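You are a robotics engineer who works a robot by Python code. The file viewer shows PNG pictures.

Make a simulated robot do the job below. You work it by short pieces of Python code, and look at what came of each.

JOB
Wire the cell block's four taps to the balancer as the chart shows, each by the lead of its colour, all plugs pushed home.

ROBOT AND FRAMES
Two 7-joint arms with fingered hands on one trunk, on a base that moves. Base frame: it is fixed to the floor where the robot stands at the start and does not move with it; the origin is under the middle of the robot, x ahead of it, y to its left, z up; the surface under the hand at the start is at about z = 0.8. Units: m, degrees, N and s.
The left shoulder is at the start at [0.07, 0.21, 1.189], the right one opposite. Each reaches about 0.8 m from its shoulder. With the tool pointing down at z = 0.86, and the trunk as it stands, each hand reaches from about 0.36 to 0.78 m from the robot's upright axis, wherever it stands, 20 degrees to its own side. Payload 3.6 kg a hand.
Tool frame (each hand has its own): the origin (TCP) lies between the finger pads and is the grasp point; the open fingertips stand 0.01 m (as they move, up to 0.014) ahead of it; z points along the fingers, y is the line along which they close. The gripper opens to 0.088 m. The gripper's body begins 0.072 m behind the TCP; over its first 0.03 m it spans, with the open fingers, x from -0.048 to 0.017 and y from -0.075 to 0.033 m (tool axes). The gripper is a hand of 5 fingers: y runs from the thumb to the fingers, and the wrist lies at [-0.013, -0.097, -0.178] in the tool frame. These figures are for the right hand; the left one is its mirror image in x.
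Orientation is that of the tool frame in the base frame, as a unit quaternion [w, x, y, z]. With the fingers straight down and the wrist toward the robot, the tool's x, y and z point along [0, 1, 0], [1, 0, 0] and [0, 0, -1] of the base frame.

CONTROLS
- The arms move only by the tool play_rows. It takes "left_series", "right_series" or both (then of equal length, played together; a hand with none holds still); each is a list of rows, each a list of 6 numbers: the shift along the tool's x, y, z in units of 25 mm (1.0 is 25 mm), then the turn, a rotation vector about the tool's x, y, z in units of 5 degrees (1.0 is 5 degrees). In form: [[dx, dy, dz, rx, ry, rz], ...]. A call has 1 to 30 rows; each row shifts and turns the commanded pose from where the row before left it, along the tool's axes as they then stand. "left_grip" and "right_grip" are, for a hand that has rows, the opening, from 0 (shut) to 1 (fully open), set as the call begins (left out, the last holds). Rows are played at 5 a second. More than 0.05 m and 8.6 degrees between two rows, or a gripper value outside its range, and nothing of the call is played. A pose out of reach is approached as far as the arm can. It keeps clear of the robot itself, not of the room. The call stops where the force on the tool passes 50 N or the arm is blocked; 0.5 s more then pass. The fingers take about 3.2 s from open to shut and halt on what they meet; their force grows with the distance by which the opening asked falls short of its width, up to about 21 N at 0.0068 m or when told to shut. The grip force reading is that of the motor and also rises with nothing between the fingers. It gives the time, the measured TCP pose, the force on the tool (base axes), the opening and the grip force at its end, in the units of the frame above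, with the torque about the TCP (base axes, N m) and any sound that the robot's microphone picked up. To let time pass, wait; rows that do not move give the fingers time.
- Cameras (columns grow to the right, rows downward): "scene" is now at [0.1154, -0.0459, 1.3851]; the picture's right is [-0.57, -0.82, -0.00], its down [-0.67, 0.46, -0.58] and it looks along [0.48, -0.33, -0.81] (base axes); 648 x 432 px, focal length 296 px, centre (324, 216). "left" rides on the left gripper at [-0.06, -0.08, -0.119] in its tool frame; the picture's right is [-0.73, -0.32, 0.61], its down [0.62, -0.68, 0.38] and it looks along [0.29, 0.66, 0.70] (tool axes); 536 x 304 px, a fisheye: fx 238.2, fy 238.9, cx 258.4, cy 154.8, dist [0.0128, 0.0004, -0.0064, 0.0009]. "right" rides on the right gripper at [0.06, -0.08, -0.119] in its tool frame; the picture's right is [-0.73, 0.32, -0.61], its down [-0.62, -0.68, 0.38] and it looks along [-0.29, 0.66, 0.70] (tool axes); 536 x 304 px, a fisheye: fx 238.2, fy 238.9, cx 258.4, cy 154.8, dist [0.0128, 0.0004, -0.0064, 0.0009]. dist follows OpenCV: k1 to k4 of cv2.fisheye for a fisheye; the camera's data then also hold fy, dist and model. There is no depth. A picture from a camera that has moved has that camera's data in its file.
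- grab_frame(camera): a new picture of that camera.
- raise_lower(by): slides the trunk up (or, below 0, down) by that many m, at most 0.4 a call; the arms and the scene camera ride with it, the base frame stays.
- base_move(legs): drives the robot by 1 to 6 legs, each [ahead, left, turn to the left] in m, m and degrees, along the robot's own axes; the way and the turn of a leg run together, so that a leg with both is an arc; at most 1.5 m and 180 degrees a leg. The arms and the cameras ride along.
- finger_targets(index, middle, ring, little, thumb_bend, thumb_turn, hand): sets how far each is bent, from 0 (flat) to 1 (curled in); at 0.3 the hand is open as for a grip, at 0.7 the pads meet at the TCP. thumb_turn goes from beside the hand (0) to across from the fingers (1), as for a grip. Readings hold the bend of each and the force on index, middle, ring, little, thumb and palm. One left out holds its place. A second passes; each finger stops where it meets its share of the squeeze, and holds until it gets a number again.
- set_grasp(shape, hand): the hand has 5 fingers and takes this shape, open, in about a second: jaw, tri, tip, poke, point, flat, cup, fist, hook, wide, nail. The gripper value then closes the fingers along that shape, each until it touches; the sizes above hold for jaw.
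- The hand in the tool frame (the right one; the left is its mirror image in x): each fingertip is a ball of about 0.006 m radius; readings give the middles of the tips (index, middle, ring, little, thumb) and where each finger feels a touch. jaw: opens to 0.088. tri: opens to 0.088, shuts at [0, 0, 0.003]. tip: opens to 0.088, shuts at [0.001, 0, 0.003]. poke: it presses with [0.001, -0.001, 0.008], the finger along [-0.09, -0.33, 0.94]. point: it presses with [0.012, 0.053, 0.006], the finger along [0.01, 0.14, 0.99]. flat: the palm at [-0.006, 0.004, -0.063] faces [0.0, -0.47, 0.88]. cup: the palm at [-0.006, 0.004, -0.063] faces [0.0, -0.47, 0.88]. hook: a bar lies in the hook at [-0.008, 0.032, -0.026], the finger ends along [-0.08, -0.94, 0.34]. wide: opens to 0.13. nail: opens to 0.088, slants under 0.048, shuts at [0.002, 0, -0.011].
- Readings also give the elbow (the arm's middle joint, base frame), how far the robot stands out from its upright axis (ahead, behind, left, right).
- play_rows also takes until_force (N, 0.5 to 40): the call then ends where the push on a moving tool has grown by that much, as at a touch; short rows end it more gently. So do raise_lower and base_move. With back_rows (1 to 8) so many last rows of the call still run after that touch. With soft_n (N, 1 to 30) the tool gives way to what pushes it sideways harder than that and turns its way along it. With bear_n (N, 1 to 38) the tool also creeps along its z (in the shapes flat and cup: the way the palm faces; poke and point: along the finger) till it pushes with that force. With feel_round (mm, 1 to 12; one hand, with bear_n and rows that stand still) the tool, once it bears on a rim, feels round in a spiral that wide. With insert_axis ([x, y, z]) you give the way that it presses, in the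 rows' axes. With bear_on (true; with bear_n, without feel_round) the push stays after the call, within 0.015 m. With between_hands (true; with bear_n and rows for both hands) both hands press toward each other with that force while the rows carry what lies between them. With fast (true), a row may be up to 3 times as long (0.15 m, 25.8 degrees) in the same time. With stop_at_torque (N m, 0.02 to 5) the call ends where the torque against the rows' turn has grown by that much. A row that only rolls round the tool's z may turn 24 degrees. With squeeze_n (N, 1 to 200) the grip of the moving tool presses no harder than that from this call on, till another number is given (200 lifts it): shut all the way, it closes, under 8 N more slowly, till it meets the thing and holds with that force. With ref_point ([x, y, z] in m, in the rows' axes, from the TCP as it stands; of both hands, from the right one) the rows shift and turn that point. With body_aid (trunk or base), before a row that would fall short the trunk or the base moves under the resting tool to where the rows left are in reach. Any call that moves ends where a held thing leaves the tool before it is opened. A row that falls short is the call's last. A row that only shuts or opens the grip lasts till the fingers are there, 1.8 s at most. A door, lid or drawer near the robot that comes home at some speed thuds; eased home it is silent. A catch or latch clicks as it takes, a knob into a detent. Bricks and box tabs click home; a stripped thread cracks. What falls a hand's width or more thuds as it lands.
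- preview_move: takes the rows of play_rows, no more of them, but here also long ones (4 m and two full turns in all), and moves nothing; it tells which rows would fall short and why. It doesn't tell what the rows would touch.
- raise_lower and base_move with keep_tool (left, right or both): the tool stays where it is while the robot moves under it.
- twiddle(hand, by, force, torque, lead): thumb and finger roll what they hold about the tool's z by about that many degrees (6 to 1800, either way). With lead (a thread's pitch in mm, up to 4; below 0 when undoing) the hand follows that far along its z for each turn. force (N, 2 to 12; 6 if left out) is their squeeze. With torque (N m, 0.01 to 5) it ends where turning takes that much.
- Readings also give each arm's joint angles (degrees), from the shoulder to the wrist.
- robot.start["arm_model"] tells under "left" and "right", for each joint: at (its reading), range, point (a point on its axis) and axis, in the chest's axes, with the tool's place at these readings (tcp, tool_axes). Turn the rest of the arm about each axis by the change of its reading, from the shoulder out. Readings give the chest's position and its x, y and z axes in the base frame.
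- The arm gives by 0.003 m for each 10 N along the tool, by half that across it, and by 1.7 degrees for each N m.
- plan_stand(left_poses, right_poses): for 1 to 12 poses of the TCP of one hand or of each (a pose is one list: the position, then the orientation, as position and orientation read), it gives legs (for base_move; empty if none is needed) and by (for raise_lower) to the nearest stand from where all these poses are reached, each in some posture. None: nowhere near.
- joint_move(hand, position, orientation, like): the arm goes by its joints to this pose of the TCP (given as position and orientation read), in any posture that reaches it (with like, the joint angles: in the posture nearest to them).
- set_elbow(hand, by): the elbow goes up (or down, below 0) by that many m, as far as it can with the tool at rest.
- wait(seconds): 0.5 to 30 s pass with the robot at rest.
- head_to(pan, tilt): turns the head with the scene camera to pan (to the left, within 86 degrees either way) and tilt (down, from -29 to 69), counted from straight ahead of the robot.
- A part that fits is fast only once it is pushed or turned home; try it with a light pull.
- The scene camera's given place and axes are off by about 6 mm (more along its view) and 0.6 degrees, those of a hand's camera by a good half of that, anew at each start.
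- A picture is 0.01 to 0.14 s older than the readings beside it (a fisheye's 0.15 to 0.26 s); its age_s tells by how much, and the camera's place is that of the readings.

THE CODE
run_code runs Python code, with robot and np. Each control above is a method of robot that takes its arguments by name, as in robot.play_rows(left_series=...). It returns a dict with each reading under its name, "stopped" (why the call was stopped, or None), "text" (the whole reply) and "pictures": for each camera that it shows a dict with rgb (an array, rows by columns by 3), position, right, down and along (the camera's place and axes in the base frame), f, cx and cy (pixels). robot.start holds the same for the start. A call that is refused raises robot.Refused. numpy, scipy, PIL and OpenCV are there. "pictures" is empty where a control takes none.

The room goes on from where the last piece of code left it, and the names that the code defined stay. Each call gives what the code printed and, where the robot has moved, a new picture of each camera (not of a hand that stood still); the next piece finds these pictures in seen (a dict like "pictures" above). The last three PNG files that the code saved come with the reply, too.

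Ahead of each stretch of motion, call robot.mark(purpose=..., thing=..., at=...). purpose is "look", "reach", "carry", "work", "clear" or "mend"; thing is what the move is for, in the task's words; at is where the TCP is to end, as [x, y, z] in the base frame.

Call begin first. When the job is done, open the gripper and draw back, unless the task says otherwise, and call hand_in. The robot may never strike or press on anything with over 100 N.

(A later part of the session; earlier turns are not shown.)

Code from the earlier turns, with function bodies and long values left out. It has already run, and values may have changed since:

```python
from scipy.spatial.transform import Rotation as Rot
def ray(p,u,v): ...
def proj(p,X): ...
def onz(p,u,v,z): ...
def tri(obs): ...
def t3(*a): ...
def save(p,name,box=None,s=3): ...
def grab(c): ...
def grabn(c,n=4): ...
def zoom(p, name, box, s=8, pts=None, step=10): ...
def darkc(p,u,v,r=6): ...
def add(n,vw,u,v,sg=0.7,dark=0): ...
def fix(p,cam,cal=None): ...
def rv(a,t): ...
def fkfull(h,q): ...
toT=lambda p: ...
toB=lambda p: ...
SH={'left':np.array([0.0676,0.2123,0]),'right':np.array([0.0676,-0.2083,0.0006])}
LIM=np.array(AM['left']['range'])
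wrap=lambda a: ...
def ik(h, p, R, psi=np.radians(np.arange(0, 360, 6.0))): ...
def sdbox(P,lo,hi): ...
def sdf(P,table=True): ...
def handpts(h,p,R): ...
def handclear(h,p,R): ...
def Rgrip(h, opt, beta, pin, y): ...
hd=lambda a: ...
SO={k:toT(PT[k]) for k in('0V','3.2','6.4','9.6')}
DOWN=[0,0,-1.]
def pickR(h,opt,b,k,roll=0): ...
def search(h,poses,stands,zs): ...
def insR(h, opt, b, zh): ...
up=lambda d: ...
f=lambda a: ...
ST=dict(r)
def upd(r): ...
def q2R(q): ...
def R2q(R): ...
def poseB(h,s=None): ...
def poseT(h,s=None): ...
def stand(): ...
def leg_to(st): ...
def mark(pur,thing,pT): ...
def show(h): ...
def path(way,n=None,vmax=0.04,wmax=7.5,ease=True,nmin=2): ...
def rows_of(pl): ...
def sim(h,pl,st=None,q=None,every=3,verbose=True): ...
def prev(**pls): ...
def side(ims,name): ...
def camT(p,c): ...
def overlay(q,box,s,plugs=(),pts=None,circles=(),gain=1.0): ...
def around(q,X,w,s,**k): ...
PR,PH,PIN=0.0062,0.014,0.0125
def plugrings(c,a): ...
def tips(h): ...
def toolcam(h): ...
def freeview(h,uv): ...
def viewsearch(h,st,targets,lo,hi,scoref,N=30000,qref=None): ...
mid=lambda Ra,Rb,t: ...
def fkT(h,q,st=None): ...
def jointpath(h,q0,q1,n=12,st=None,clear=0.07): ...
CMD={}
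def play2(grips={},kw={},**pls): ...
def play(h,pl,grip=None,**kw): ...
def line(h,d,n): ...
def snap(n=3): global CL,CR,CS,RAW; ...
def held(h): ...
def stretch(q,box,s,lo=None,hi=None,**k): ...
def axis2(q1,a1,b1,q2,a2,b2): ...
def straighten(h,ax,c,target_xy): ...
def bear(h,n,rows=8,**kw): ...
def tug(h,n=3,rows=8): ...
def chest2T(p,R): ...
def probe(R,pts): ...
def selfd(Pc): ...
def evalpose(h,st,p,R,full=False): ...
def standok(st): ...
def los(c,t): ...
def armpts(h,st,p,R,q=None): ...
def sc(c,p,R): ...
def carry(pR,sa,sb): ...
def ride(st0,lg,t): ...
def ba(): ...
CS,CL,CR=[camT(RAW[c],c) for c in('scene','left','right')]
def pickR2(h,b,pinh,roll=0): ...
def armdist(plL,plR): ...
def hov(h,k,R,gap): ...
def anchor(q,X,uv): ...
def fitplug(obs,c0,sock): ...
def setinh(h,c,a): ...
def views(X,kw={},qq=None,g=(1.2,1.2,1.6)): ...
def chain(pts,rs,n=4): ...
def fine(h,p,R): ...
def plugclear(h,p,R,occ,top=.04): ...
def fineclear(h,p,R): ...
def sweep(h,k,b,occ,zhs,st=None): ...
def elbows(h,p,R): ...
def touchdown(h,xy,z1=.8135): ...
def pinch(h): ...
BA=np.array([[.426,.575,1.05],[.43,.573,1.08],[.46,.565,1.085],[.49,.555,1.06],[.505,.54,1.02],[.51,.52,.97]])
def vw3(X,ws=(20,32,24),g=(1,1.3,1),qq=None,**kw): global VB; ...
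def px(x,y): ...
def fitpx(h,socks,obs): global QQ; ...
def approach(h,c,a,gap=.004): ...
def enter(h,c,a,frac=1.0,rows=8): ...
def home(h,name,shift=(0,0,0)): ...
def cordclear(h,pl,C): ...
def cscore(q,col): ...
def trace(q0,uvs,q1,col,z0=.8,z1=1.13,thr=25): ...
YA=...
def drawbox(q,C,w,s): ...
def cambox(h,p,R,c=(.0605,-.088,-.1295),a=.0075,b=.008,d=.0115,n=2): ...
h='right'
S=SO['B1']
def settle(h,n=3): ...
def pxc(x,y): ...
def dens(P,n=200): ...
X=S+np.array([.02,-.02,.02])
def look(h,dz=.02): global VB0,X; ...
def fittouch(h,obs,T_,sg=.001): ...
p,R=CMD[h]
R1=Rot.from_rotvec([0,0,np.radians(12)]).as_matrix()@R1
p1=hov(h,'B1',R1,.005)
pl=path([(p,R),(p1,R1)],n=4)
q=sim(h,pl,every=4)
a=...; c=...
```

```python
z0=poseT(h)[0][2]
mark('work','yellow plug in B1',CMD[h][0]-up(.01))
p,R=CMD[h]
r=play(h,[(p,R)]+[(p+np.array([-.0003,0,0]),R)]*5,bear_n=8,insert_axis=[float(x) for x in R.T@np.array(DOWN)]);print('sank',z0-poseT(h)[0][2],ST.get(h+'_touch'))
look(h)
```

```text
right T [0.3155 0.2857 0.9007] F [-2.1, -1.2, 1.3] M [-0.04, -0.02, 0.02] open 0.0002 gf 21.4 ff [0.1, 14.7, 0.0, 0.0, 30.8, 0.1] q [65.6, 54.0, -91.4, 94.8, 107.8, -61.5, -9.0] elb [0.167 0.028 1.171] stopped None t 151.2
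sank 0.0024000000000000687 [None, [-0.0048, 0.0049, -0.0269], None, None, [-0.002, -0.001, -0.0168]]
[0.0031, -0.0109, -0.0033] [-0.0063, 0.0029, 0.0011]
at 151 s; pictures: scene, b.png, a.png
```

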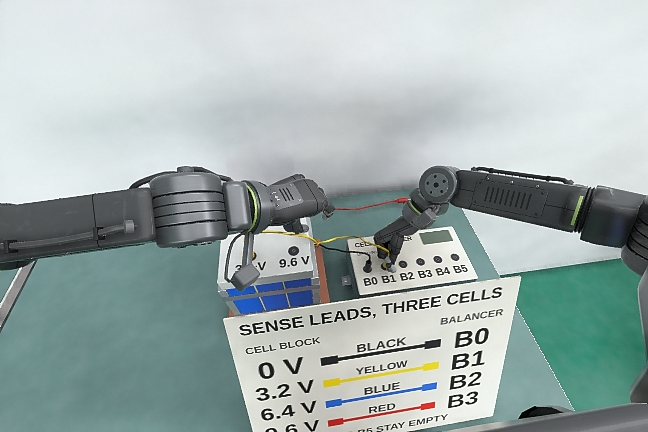

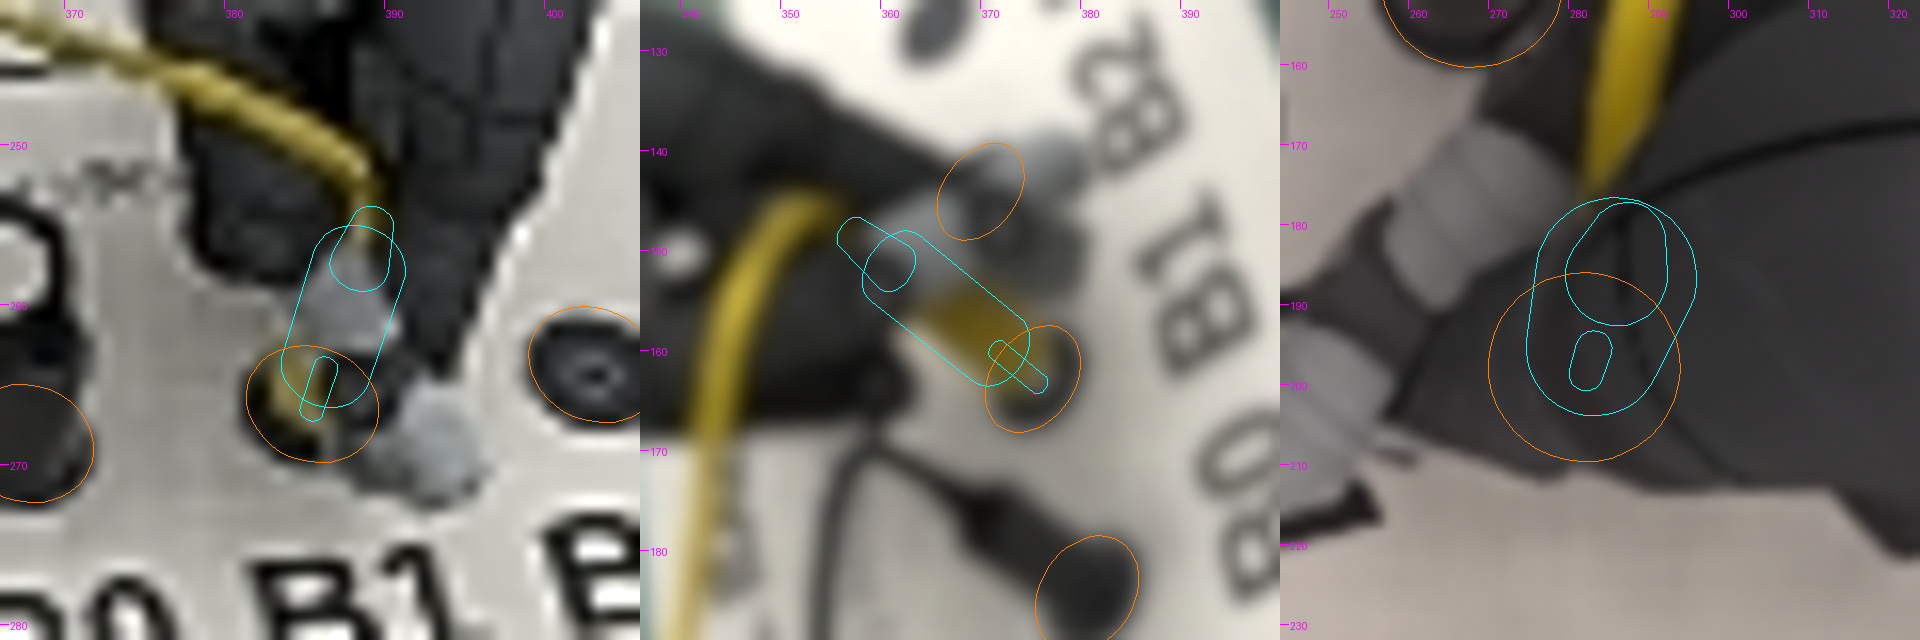

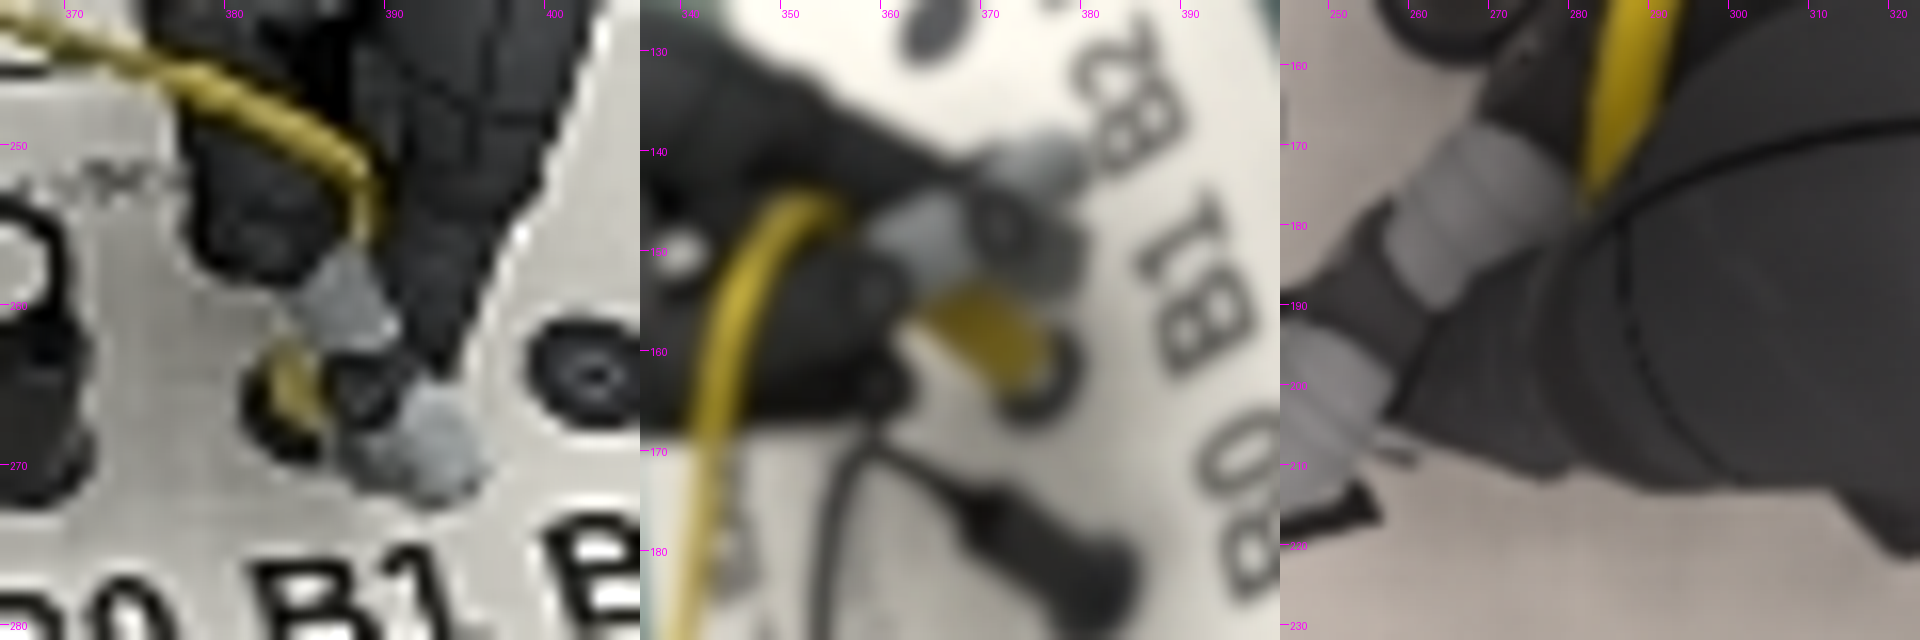

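```python
r=bear(h,18,10);print('sank',z0-poseT(h)[0][2],ST.get(h+'_touch'));print([l for l in r['text'].split('\n') if 'heard' in l or 'snap' in l])
look(h)
```

```text
right T [0.3161 0.2857 0.8915] F [-3.8, -1.5, 17.1] M [-0.11, -0.25, 0.01] open 0.0002 gf 21.3 ff [0.0, 17.1, 0.0, 0.0, 38.2, 0.1] q [64.5, 53.3, -91.3, 93.3, 107.5, -60.7, -10.2] elb [0.166 0.029 1.169] stopped None t 153.4
['heard: snap']
sank 0.011600000000000055 [None, [-0.0051, 0.0052, -0.0271], None, None, [-0.0024, -0.0009, -0.0167]]
['heard: snap']
[0.0031, -0.0109, -0.0033] [-0.0063, 0.0021, 0.0012]
at 153 s; pictures: scene, right, b.png, a.png
```

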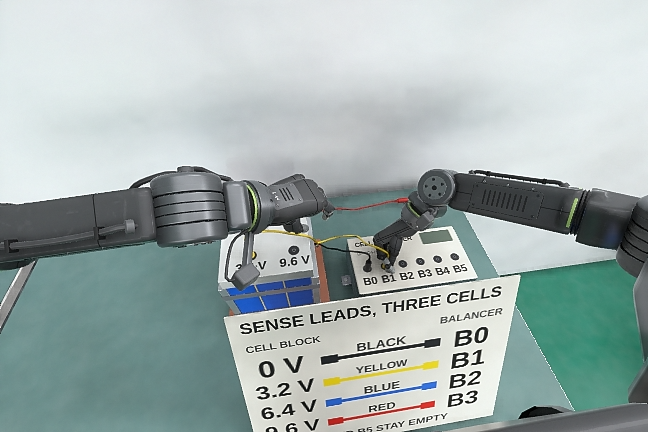

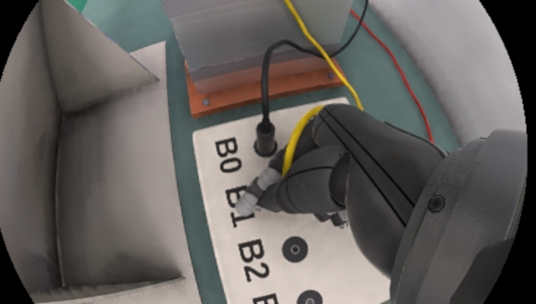

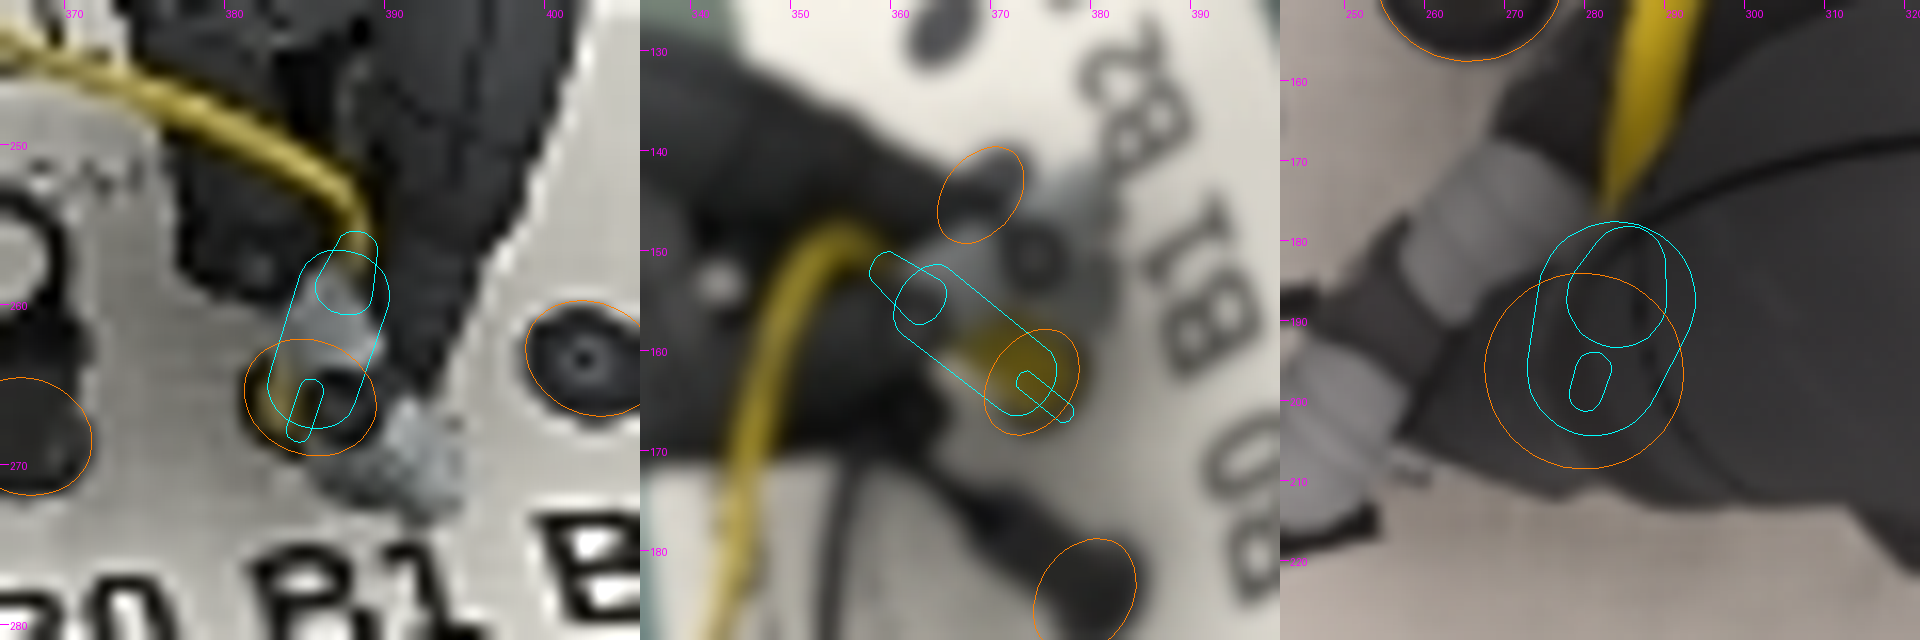

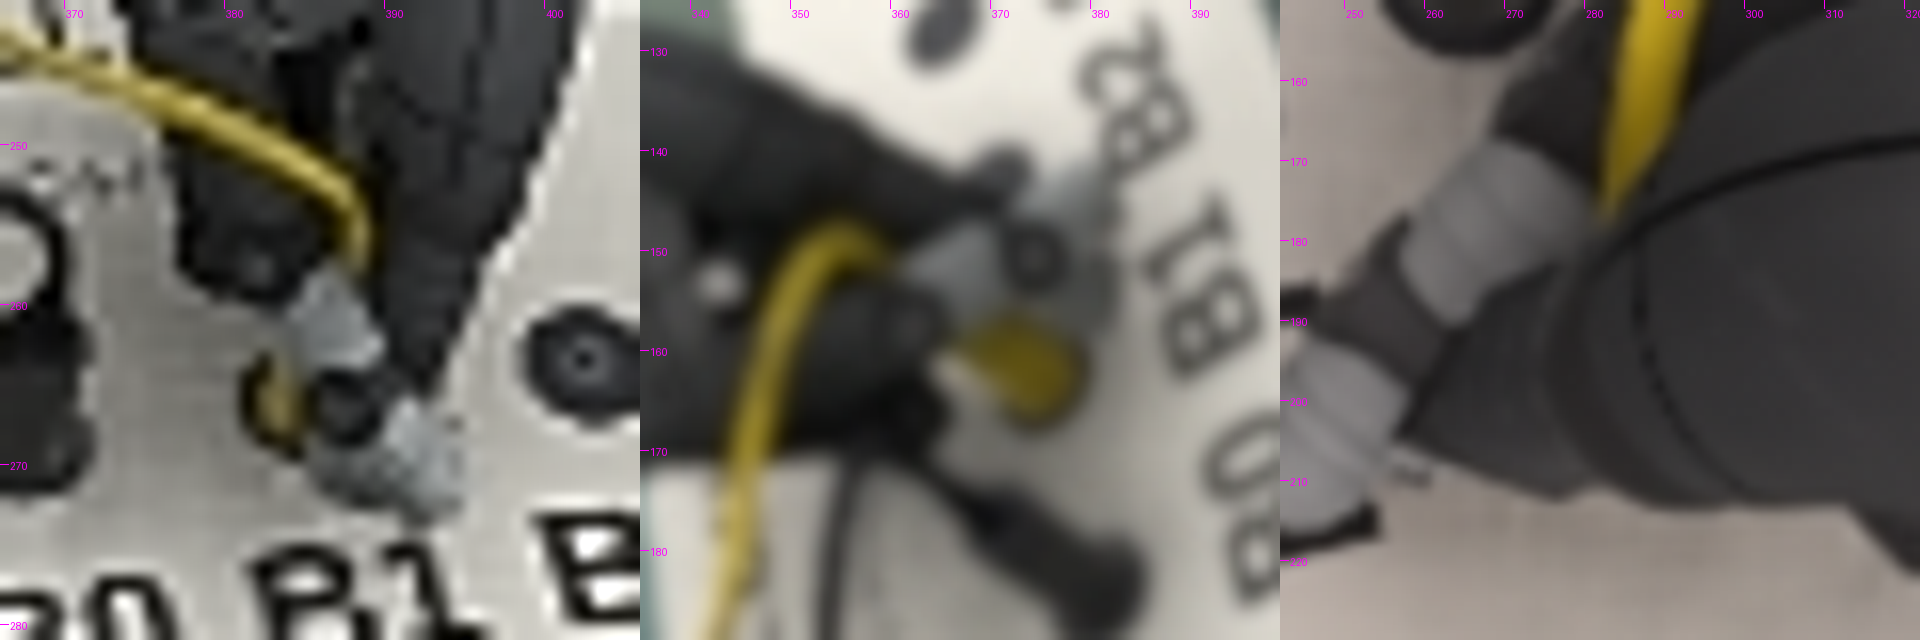

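```python
mark('work','light pull: yellow plug in B1',CMD[h][0]+up(.003))
r=tug(h,2.5,7);print('net',round(z0-poseT(h)[0][2],4),ST.get('right_mean force'))
p,R=CMD[h];print(R, plugclear(h,p,R,['B0']),plugclear(h,p,R,['B0'],.075),fineclear(h,p,R))
Pp,r_=fine(h,p,R);print((Pp[:,2]-r_-.875).round(3)[:26])
look(h)
```

```text
right T [0.3164 0.2842 0.8971] F [-1.1, -1.2, -2.5] M [-0.02, 0.09, -0.03] open 0.0002 gf 20.8 ff [0.1, 13.3, 0.0, 0.0, 7.3, 0.0] q [64.9, 53.7, -90.9, 94.1, 107.8, -61.9, -9.3] elb [0.165 0.03  1.171] stopped None t 155.1
net 0.006 [-1.71, -0.7, -0.46]
[[-0.5566  0.5216 -0.6466]
 [ 0.6446  0.7622  0.0599]
 [ 0.5241 -0.3834 -0.7605]] 0.0047137906898501395 0.00871379068985014 0.0060637444334136256
[0.008 0.01  0.012 0.013 0.015 0.019 0.024 0.028 0.032 0.039 0.046 0.053 0.061 0.019 0.023 0.028 0.032 0.036 0.041 0.046 0.052 0.057 0.061 0.065 0.07  0.074]
[0.0031, -0.0109, -0.0033] [-0.0065, 0.005, 0.0005]
at 155 s; pictures: scene, right, b.png, a.png
```

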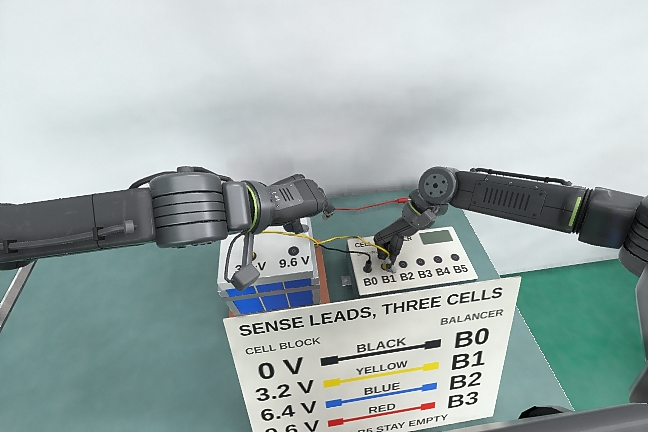

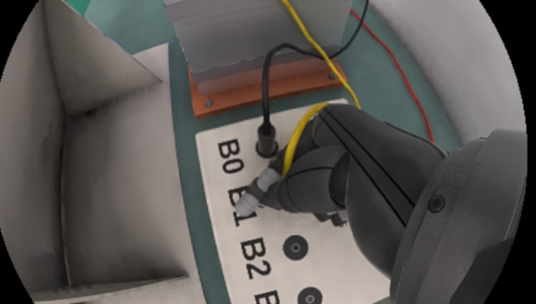

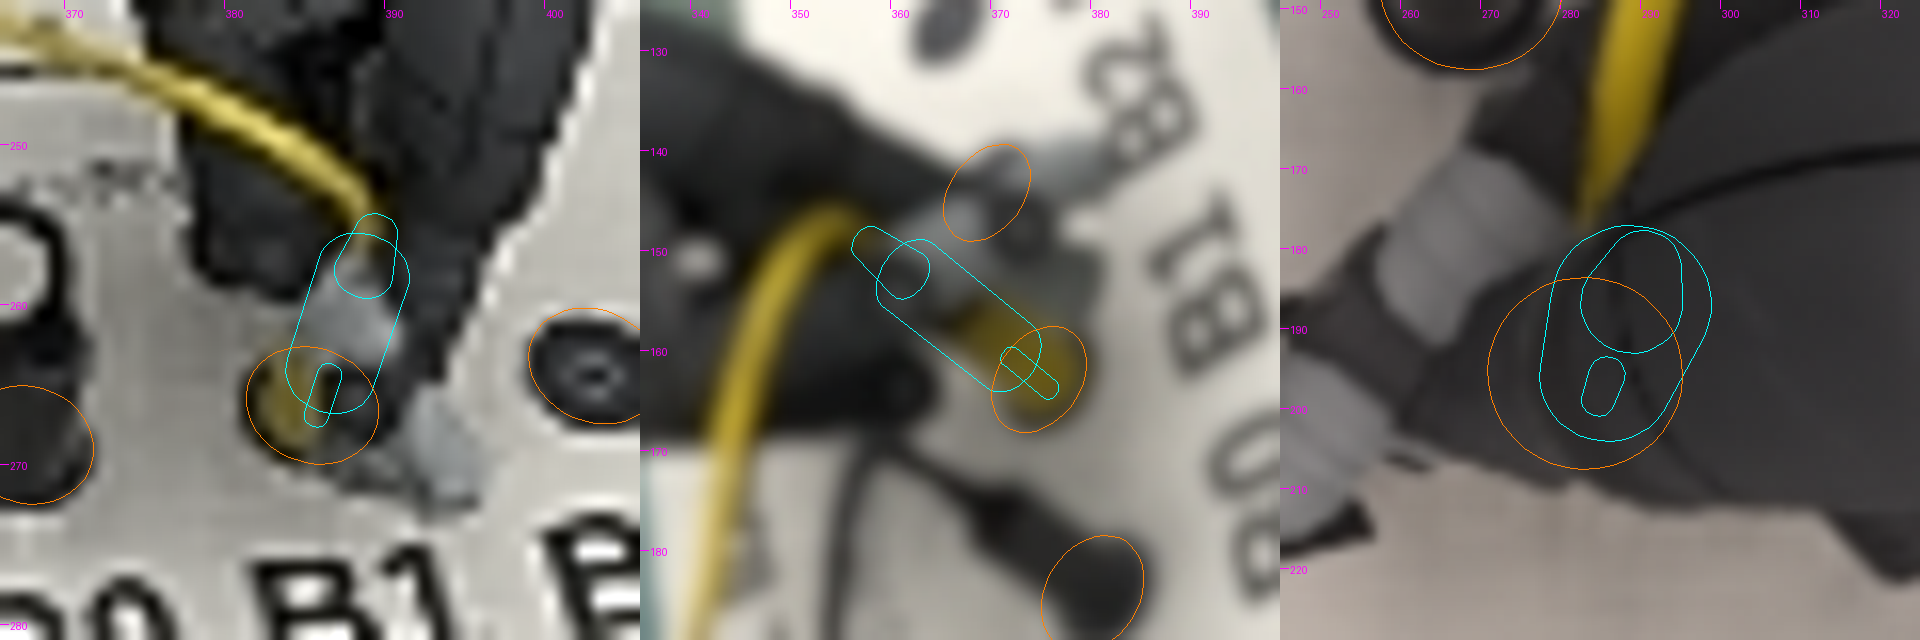

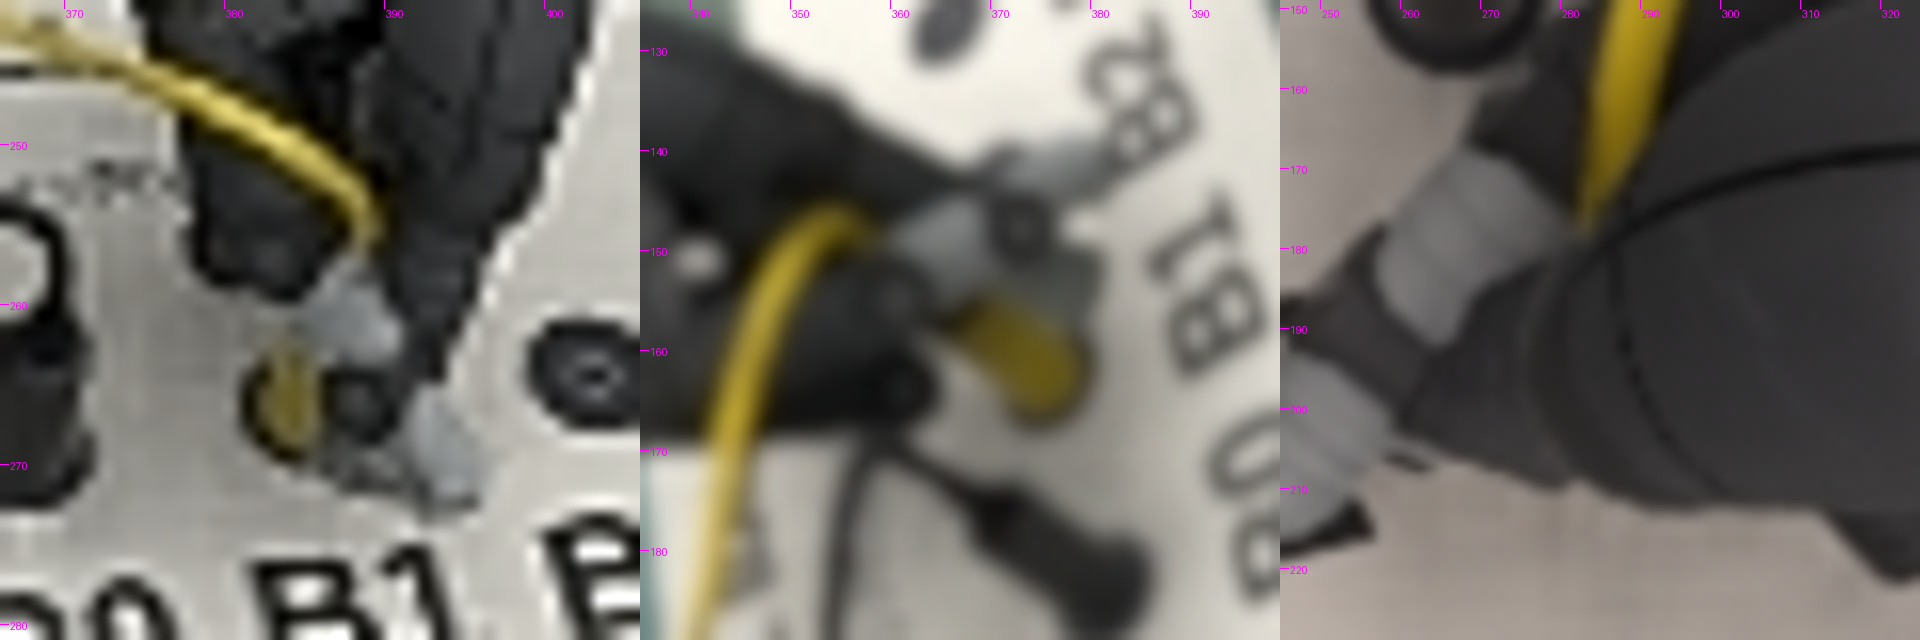

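```python
mark('clear','yellow plug in B1',CMD[h][0]+np.array([.07,-.02,.05]))
p,R=CMD[h]
play(h,[(p,R)]*6,grip=.27);print(ST[h+'_fingertips'])
snap(4);side(vw3(S+up(.03),ws=(40,53,80)),'a.png')
```

```text
right T [0.3173 0.2845 0.8992] F [2.4, -2.4, 2.1] M [0.03, 0.0, -0.06] open 0.025 gf 0.1 ff [0.0, 4.0, 0.0, 0.0, 0.0, 0.1] q [65.0, 53.8, -90.8, 94.2, 107.8, -61.8, -9.3] elb [0.169 0.03  1.17 ] stopped None t 156.9
[[-0.0005, 0.0187, 0.0033], [-0.0071, -0.003, -0.0399], [-0.0214, -0.0058, -0.0476], [-0.0304, -0.0076, -0.0524], [-0.0005, -0.0193, 0.0022]]
at 157 s; pictures: scene, right, a.png
```

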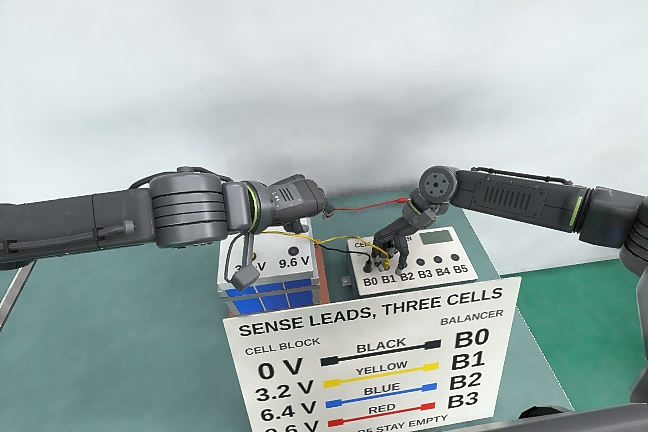

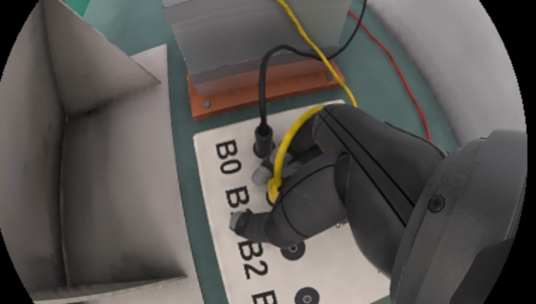

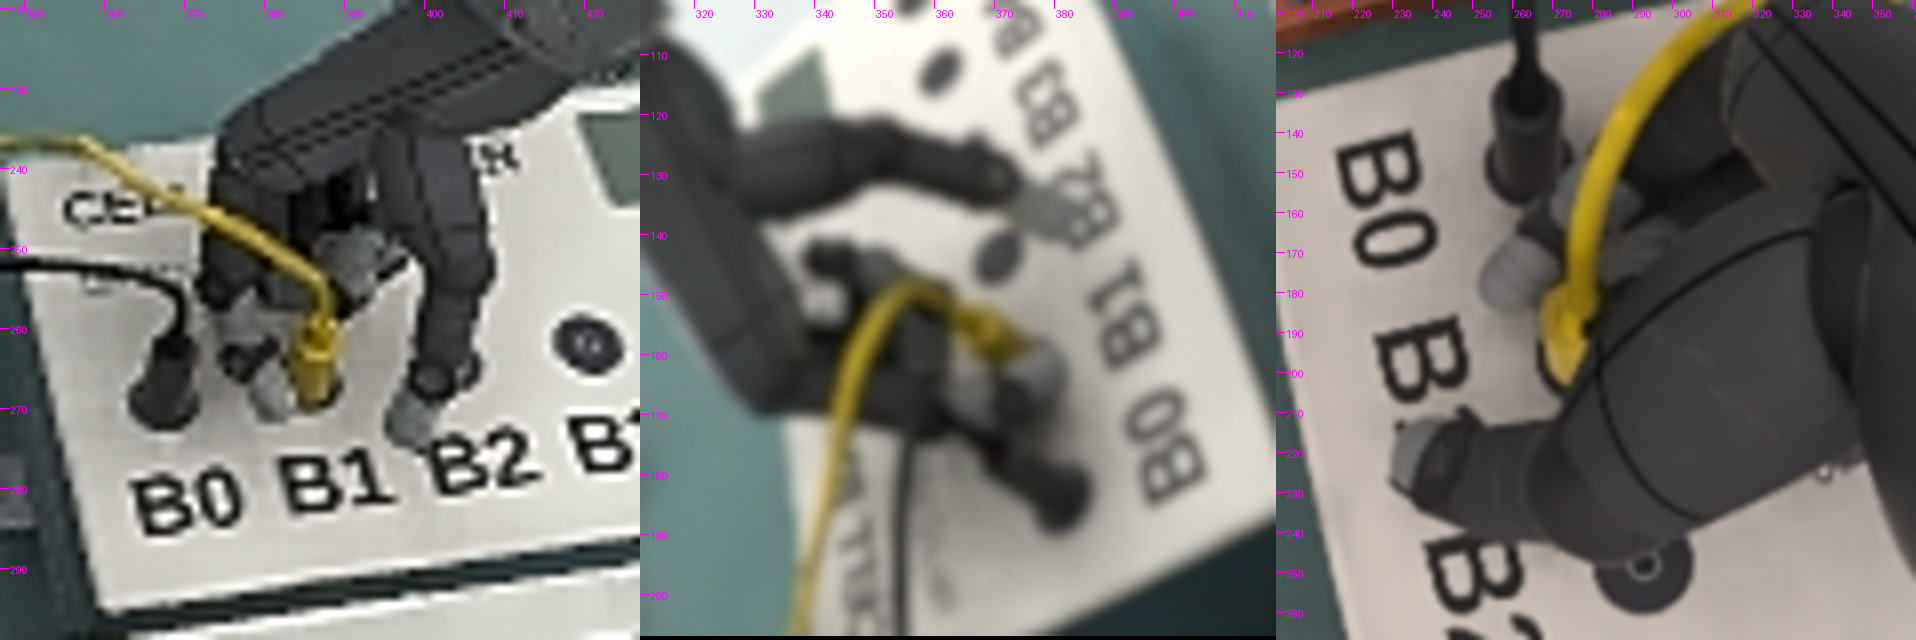

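```python
print(stand(),ST['trunk travel left (down, up)'],ST['stands out'],SH,LIM)
BL=np.array([.026,.709,.809]);BR=np.array([.024,.078,.809])
for X_ in (-.14,-.2,-.26,-.32,-.38):
  for Y_ in (.40,.47):
    row=[]
    for z in (1.258,1.30,1.35,1.40):
        st=(X_,Y_,0,z)
        row.append(' '.join('%.3f/%.3f'%(evalpose('left',st,BL,pickR2('left',b,90))[0],evalpose('right',st,BR,pickR2('right',b,-90))[0]) for b in (45,)))
    print(X_,Y_,row)
```

```text
(np.float64(-0.08250820279919419), np.float64(0.4694200320297878), np.float64(-0.25339552715041924), np.float64(1.2585)) [-0.794, 0.146] [0.529, 0.267, 0.453, 0.508] {'left': array([0.0676, 0.2123, 0.    ]), 'right': array([ 0.0676, -0.2083,  0.0006])} [[ -66.  170.]
 [ -23.  147.]
 [-147.  147.]
 [   2.  144.]
 [-164.  164.]
 [ -81.   81.]
 [-172.  172.]]
-0.14 0.4 ['0.032/0.029', '0.045/0.042', '0.057/0.060', '0.075/0.074']
-0.14 0.47 ['0.036/0.022', '0.039/0.041', '0.046/0.058', '0.051/0.075']
-0.2 0.4 ['0.052/0.052', '0.064/0.063', '0.072/0.077', '0.077/0.080']
-0.2 0.47 ['0.047/0.048', '0.051/0.061', '0.053/0.076', '0.059/0.094']
-0.26 0.4 ['0.059/0.063', '0.067/0.068', '0.074/0.073', '0.075/0.079']
-0.26 0.47 ['0.042/0.068', '0.050/0.086', '0.053/0.091', '0.055/0.096']
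-0.32 0.4 ['0.057/0.059', '0.061/0.063', '0.068/0.070', '0.073/0.075']
-0.32 0.47 ['0.039/0.077', '0.046/0.084', '0.049/0.092', '0.054/0.098']
-0.38 0.4 ['0.055/0.054', '0.061/0.061', '0.070/0.070', '0.075/0.079']
-0.38 0.47 ['0.037/0.072', '0.044/0.082', '0.051/0.091', '0.057/0.096']
at 157 s; pictures: none, as the robot has not moved
```

```python
print(np.array(BA)[::max(1,len(BA)//10)].round(3));print(np.array(YA)[::max(1,len(YA)//10)].round(3));print(list(SO))
k64=[k for k in SO if k.startswith('6')][0];k96=[k for k in SO if k.startswith('9')][0];k0=[k for k in SO if k.startswith('0')][0];k32=[k for k in SO if k.startswith('3')][0]
for z in (1.258,1.33):
 for b in (45,55):
  print('z',z,'b',b)
  for zh in (-30,-45,-60,-75,-90,-120,-135,-150,-165):
    R=insR('left','C',b,zh);p=SO[k64]+up(.017);st=(-.085,.47,0,z);e=evalpose('left',st,p,R)
    Pp,r=fine('left',p,R);hi=Pp[:,2]>p[2]+.03
    print('   zh',zh,'plug %.3f black %.3f yellow %.3f room %.3f arm %.3f'%(plugclear('left',p,R,[k0,k32]),cordclear('left',[(p,R)],np.array(BA))[0],cordclear('left',[(p,R)],np.array(YA))[0],(sdf(Pp)-r)[hi].min(),e[0]),None if e[1] is None else e[1].round(0))
```

```text
[[0.426 0.575 1.05 ]
 [0.43  0.573 1.08 ]
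 [0.46  0.565 1.085]
 [0.49  0.555 1.06 ]
 [0.505 0.54  1.02 ]
 [0.51  0.52  0.97 ]]
[[0.328 0.55  1.05 ]
 [0.33  0.536 1.07 ]
 [0.33  0.52  1.074]
 [0.329 0.5   1.069]
 [0.329 0.48  1.059]
 [0.339 0.462 1.032]
 [0.347 0.444 1.007]]
['0V', '3.2', '6.4', '9.6', 'B0', 'B1', 'B2', 'B3', 'B4', 'B5']
z 1.258 b 45
   zh -30 plug 0.010 black 0.029 yellow -0.014 room 0.034 arm 0.017 [ 117.   -2. -140.  117.   50.  -75. -152.]
   zh -45 plug 0.009 black 0.025 yellow -0.014 room 0.034 arm 0.019 [ 115.    9. -141.  122.   32.  -71. -161.]
   zh -60 plug 0.007 black 0.012 yellow -0.002 room 0.034 arm 0.037 [  89.   36. -113.  123.   16.  -69.  158.]
   zh -75 plug -0.006 black -0.002 yellow 0.019 room 0.034 arm 0.069 [ 54.  43. -72. 121.  21. -58. 114.]
   zh -90 plug -0.008 black -0.002 yellow 0.042 room 0.034 arm 0.086 [ 41.  41. -53. 115.  42. -51.  78.]
   zh -120 plug 0.007 black -0.012 yellow 0.070 room 0.035 arm 0.131 [ 81.  44. -99.  96. 120. -27.  13.]
   zh -135 plug 0.010 black -0.011 yellow 0.081 room 0.037 arm 0.098 [ 76.  38. -91.  83. 131. -45.  -9.]
   zh -150 plug 0.013 black -0.015 yellow 0.087 room 0.039 arm 0.056 [ 81.  30. -98.  69. 145. -60. -28.]
   zh -165 plug 0.020 black -0.005 yellow 0.086 room 0.039 arm 0.014 [  86.   18. -110.   51.  159.  -76.  -45.]
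z 1.258 b 55
   zh -30 plug 0.025 black 0.031 yellow 0.002 room 0.037 arm 0.019 [ 119.   -2. -138.  113.   61.  -70. -166.]
   zh -45 plug 0.022 black 0.028 yellow -0.001 room 0.037 arm 0.006 [ 123.    0. -145.  119.   47.  -59. -166.]
   zh -60 plug 0.011 black 0.015 yellow 0.008 room 0.037 arm 0.041 [ 102.   28. -123.  121.   31.  -67.  158.]
   zh -75 plug -0.002 black 0.002 yellow 0.021 room 0.037 arm 0.072 [  91.   39. -111.  120.   29.  -56.  134.]
   zh -90 plug -0.002 black -0.001 yellow 0.040 room 0.037 arm 0.084 [ 64.  44. -78. 116.  40. -52.  92.]
   zh -120 plug 0.015 black -0.011 yellow 0.066 room 0.037 arm 0.132 [ 78.  43. -92. 100.  93. -34.  32.]
   zh -135 plug 0.017 black -0.009 yellow 0.077 room 0.039 arm 0.122 [ 84.  39. -99.  89. 123. -39.  -3.]
   zh -150 plug 0.016 black -0.015 yellow 0.087 room 0.039 arm 0.083 [ 84.  32. -98.  77. 135. -53. -24.]
   zh -165 plug 0.020 black -0.003 yellow 0.086 room 0.039 arm 0.041 [  87.   24. -104.   63.  146.  -67.  -41.]
z 1.33 b 45
   zh -30 plug 0.010 black 0.029 yellow -0.014 room 0.034 arm 0.005 [ 103.   -2. -143.  110.   41.  -79. -150.]
   zh -45 plug 0.009 black 0.025 yellow -0.014 room 0.034 arm 0.017 [ 100.    9. -141.  114.   23.  -75. -161.]
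   zh -60 plug 0.007 black 0.012 yellow -0.002 room 0.034 arm 0.044 [  74.   35. -110.  116.    4.  -66.  157.]
   zh -75 plug -0.006 black -0.002 yellow 0.019 room 0.034 arm 0.092 [ 53.  43. -83. 113.  10. -48. 124.]
   zh -90 plug -0.008 black -0.002 yellow 0.042 room 0.034 arm 0.108 [ 46.  43. -70. 108.  33. -35.  88.]
   zh -120 plug 0.007 black -0.012 yellow 0.070 room 0.035 arm 0.132 [ 67.  41. -91.  89. 117. -27.   5.]
   zh -135 plug 0.010 black -0.011 yellow 0.081 room 0.037 arm 0.103 [ 64.  34. -84.  76. 126. -47. -16.]
   zh -150 plug 0.013 black -0.015 yellow 0.087 room 0.039 arm 0.057 [ 70.  26. -91.  60. 139. -62. -34.]
   zh -165 plug 0.020 black -0.005 yellow 0.086 room 0.039 arm 0.008 [  77.   12. -110.   39.  158.  -78.  -52.]
z 1.33 b 55
   zh -30 plug 0.025 black 0.031 yellow 0.002 room 0.037 arm 0.020 [ 106.   -2. -140.  107.   52.  -74. -163.]
   zh -45 plug 0.022 black 0.028 yellow -0.001 room 0.037 arm 0.011 [ 106.    4. -143.  112.   37.  -68. -168.]
   zh -60 plug 0.011 black 0.015 yellow 0.008 room 0.037 arm 0.039 [  88.   28. -121.  115.   19.  -68.  158.]
   zh -75 plug -0.002 black 0.002 yellow 0.021 room 0.037 arm 0.084 [  82.   36. -114.  114.   16.  -53.  139.]
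   zh -90 plug -0.002 black -0.001 yellow 0.040 room 0.037 arm 0.103 [ 56.  42. -81. 110.  31. -45.  93.]
   zh -120 plug 0.015 black -0.011 yellow 0.066 room 0.037 arm 0.142 [ 70.  41. -92.  94.  92. -28.  25.]
   zh -135 plug 0.017 black -0.009 yellow 0.077 room 0.039 arm 0.126 [ 71.  36. -92.  83. 117. -39.  -8.]
   zh -150 plug 0.016 black -0.015 yellow 0.087 room 0.039 arm 0.086 [ 76.  29. -99.  70. 135. -51. -32.]
   zh -165 plug 0.020 black -0.003 yellow 0.086 room 0.039 arm 0.045 [  79.   20. -105.   55.  145.  -66.  -49.]
at 157 s; pictures: none, as the robot has not moved
```

```python
CMD['right']=(poseT('right')[0],CMD['right'][1])
RbL=pickR2('left',48,90);RbR=pickR2('right',45,-90)
pR,RR=CMD['right'];pL,RL=CMD['left']
wayR=[(pR,RR),(pR+np.array([.02,.002,.009]),RR),(pR+np.array([.05,-.012,.03]),RR),(pR+np.array([.065,-.06,.085]),mid(RR,RbR,.1)),(np.array([.35,.14,1.09]),mid(RR,RbR,.3)),(np.array([.27,.09,1.14]),mid(RR,RbR,.45))]
wayL=[(pL,RL),(np.array([.318,.45,1.125]),RL),(np.array([.30,.55,1.16]),mid(RL,RbL,.2)),(np.array([.27,.70,1.14]),mid(RL,RbL,.45))]
plR=path(wayR,vmax=.025);plL=path(wayL,n=len(plR)-1);print(len(plR))
qR=sim('right',plR);qL=sim('left',plL)
print([round(plugclear('right',*x,['B0'],.07),3) for x in plR[:8]],[round(plugclear('right',*x,['B1'],.03),3) for x in plR[:8]])
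print(cordclear('left',plL,np.vstack([BA,YA])))
st0=stand();stB=(st0[0]-.18,st0[1]-.04,st0[2],st0[3])
aL=carry(plL[-1],st0,stB);aR=carry(plR[-1],st0,stB)
pl2L=path([aL,(np.array([.03,.70,.98]),mid(aL[1],RbL,.8)),(BL+up(.04),RbL)],n=12);pl2R=path([aR,(np.array([.03,.07,.98]),mid(aR[1],RbR,.8)),(BR+up(.04),RbR)],n=12)
sim('left',pl2L,stB,qL);sim('right',pl2R,stB,qR)
```

```text
19
0 [0.317 0.284 0.899] [ 67.  53. -93.  93. 110. -61. -11.] elb [0.16 0.01 1.18] arm 0.056 self 0.142 hand 0.009 jm 20 dq 2
3 [0.352 0.283 0.916] [ 71.  50. -94.  85. 114. -65. -14.] elb [0.18 0.03 1.19] arm 0.078 self 0.137 hand 0.026 jm 16 dq 4
6 [0.381 0.239 0.968] [ 79.  54. -95.  85. 113. -70. -12.] elb [0.17 0.01 1.22] arm 0.120 self 0.143 hand 0.080 jm 11 dq 3
9 [0.376 0.19  1.028] [ 91.  63. -99.  95. 108. -73.  -7.] elb [ 0.14 -0.02  1.26] arm 0.163 self 0.154 hand 0.145 jm 8 dq 5
12 [0.353 0.144 1.085] [ 112.   72. -112.  105.  105.  -75.   -2.] elb [ 0.08 -0.04  1.3 ] arm 0.206 self 0.163 hand 0.150 jm 6 dq 8
15 [0.306 0.106 1.125] [ 129.  -22.  118.  117. -105.  -70. -115.] elb [0.22 0.37 1.44] arm 0.239 self 0.018 hand 0.143 jm 1 dq 252
18 [0.27 0.09 1.14] [ 132.  -23.  114.  125. -105.  -69. -122.] elb [0.21 0.37 1.45] arm 0.244 self 0.016 hand 0.135 jm 0 dq 1
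0 [0.324 0.435 1.085] [ 79.  41. -86. 133.  45. -47.  30.] elb [0.23 0.88 1.21] arm 0.127 self 0.130 hand 0.073 jm 11 dq 1
3 [0.32  0.444 1.116] [ 82.  43. -83. 135.  52. -49.  28.] elb [0.22 0.89 1.23] arm 0.155 self 0.133 hand 0.104 jm 9 dq 3
6 [0.31  0.488 1.147] [ 86.  48. -78. 141.  57. -59.  32.] elb [0.2  0.91 1.25] arm 0.192 self 0.140 hand 0.128 jm 3 dq 4
8 unreachable [0.3033 0.5312 1.1586]
9 unreachable [0.2997 0.5516 1.16  ]
10 unreachable [0.296  0.571  1.1599]
11 unreachable [0.2922 0.5905 1.1596]
12 unreachable [0.2884 0.6101 1.1587]
13 unreachable [0.2844 0.6299 1.1569]
14 unreachable [0.2804 0.6497 1.154 ]
15 unreachable [0.2763 0.6697 1.1497]
16 unreachable [0.2732 0.6848 1.1454]
17 unreachable [0.2711 0.6949 1.1419]
18 unreachable [0.27 0.7  1.14]
[np.float64(0.009), np.float64(0.01), np.float64(0.015), np.float64(0.028), np.float64(0.048), np.float64(0.064), np.float64(0.083), np.float64(0.103)] [np.float64(-0.003), np.float64(0.003), np.float64(0.002), np.float64(0.007), np.float64(0.03), np.float64(0.048), np.float64(0.07), np.float64(0.092)]
[0.031, 0.033, 0.04, 0.05, 0.058, 0.062, 0.068, 0.073, 0.082, 0.085, 0.09, 0.097, 0.106, 0.118, 0.131, 0.142, 0.152, 0.159, 0.161]
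0 unreachable [0.09 0.66 1.14]
1 unreachable [0.0858 0.6625 1.1338]
2 unreachable [0.0776 0.6674 1.121 ]
3 unreachable [0.0661 0.6744 1.1008]
4 unreachable [0.0525 0.6827 1.0724]
5 unreachable [0.0415 0.6899 1.0425]
6 unreachable [0.0338 0.6958 1.0112]
7 unreachable [0.0299 0.7001 0.9787]
8 unreachable [0.0282 0.7036 0.9442]
9 [0.027 0.707 0.907] [-35.  13. -18. 142. -49. -77.   2.] elb [-0.36  0.71  1.  ] arm 0.222 self 0.036 hand 0.103 jm 2 dq 122
12 [0.026 0.709 0.849] [-35.   9. -17. 129. -57. -70.  11.] elb [-0.37  0.69  1.  ] arm 0.174 self 0.042 hand 0.061 jm 11 dq 2
0 [0.09 0.05 1.14] [ 132.  -23.  114.  125. -105.  -69. -122.] elb [0.03 0.33 1.45] arm 0.288 self 0.016 hand 0.143 jm 0 dq 0
3 [0.067 0.056 1.101] [ 141.  -21.  127.  139.  -89.  -48. -137.] elb [-0.01  0.32  1.49] arm 0.280 self 0.018 hand 0.131 jm 2 dq 10
4 unreachable [0.0534 0.0603 1.0729]
5 unreachable [0.0425 0.0639 1.0431]
6 unreachable [0.0345 0.0671 1.0118]
7 unreachable [0.0299 0.0701 0.9793]
8 unreachable [0.0273 0.0727 0.9448]
9 [0.025 0.075 0.908] [-31. -20.  19. 143. -19. -57. -44.] elb [-0.34  0.33  1.  ] arm 0.218 self -0.077 hand 0.067 jm 1 dq 172
12 [0.024 0.078 0.849] [-35. -18.  15. 131. -31. -41. -27.] elb [-0.36  0.31  1.01] arm 0.180 self -0.064 hand 0.040 jm 5 dq 3
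at 157 s; pictures: none, as the robot has not moved
```

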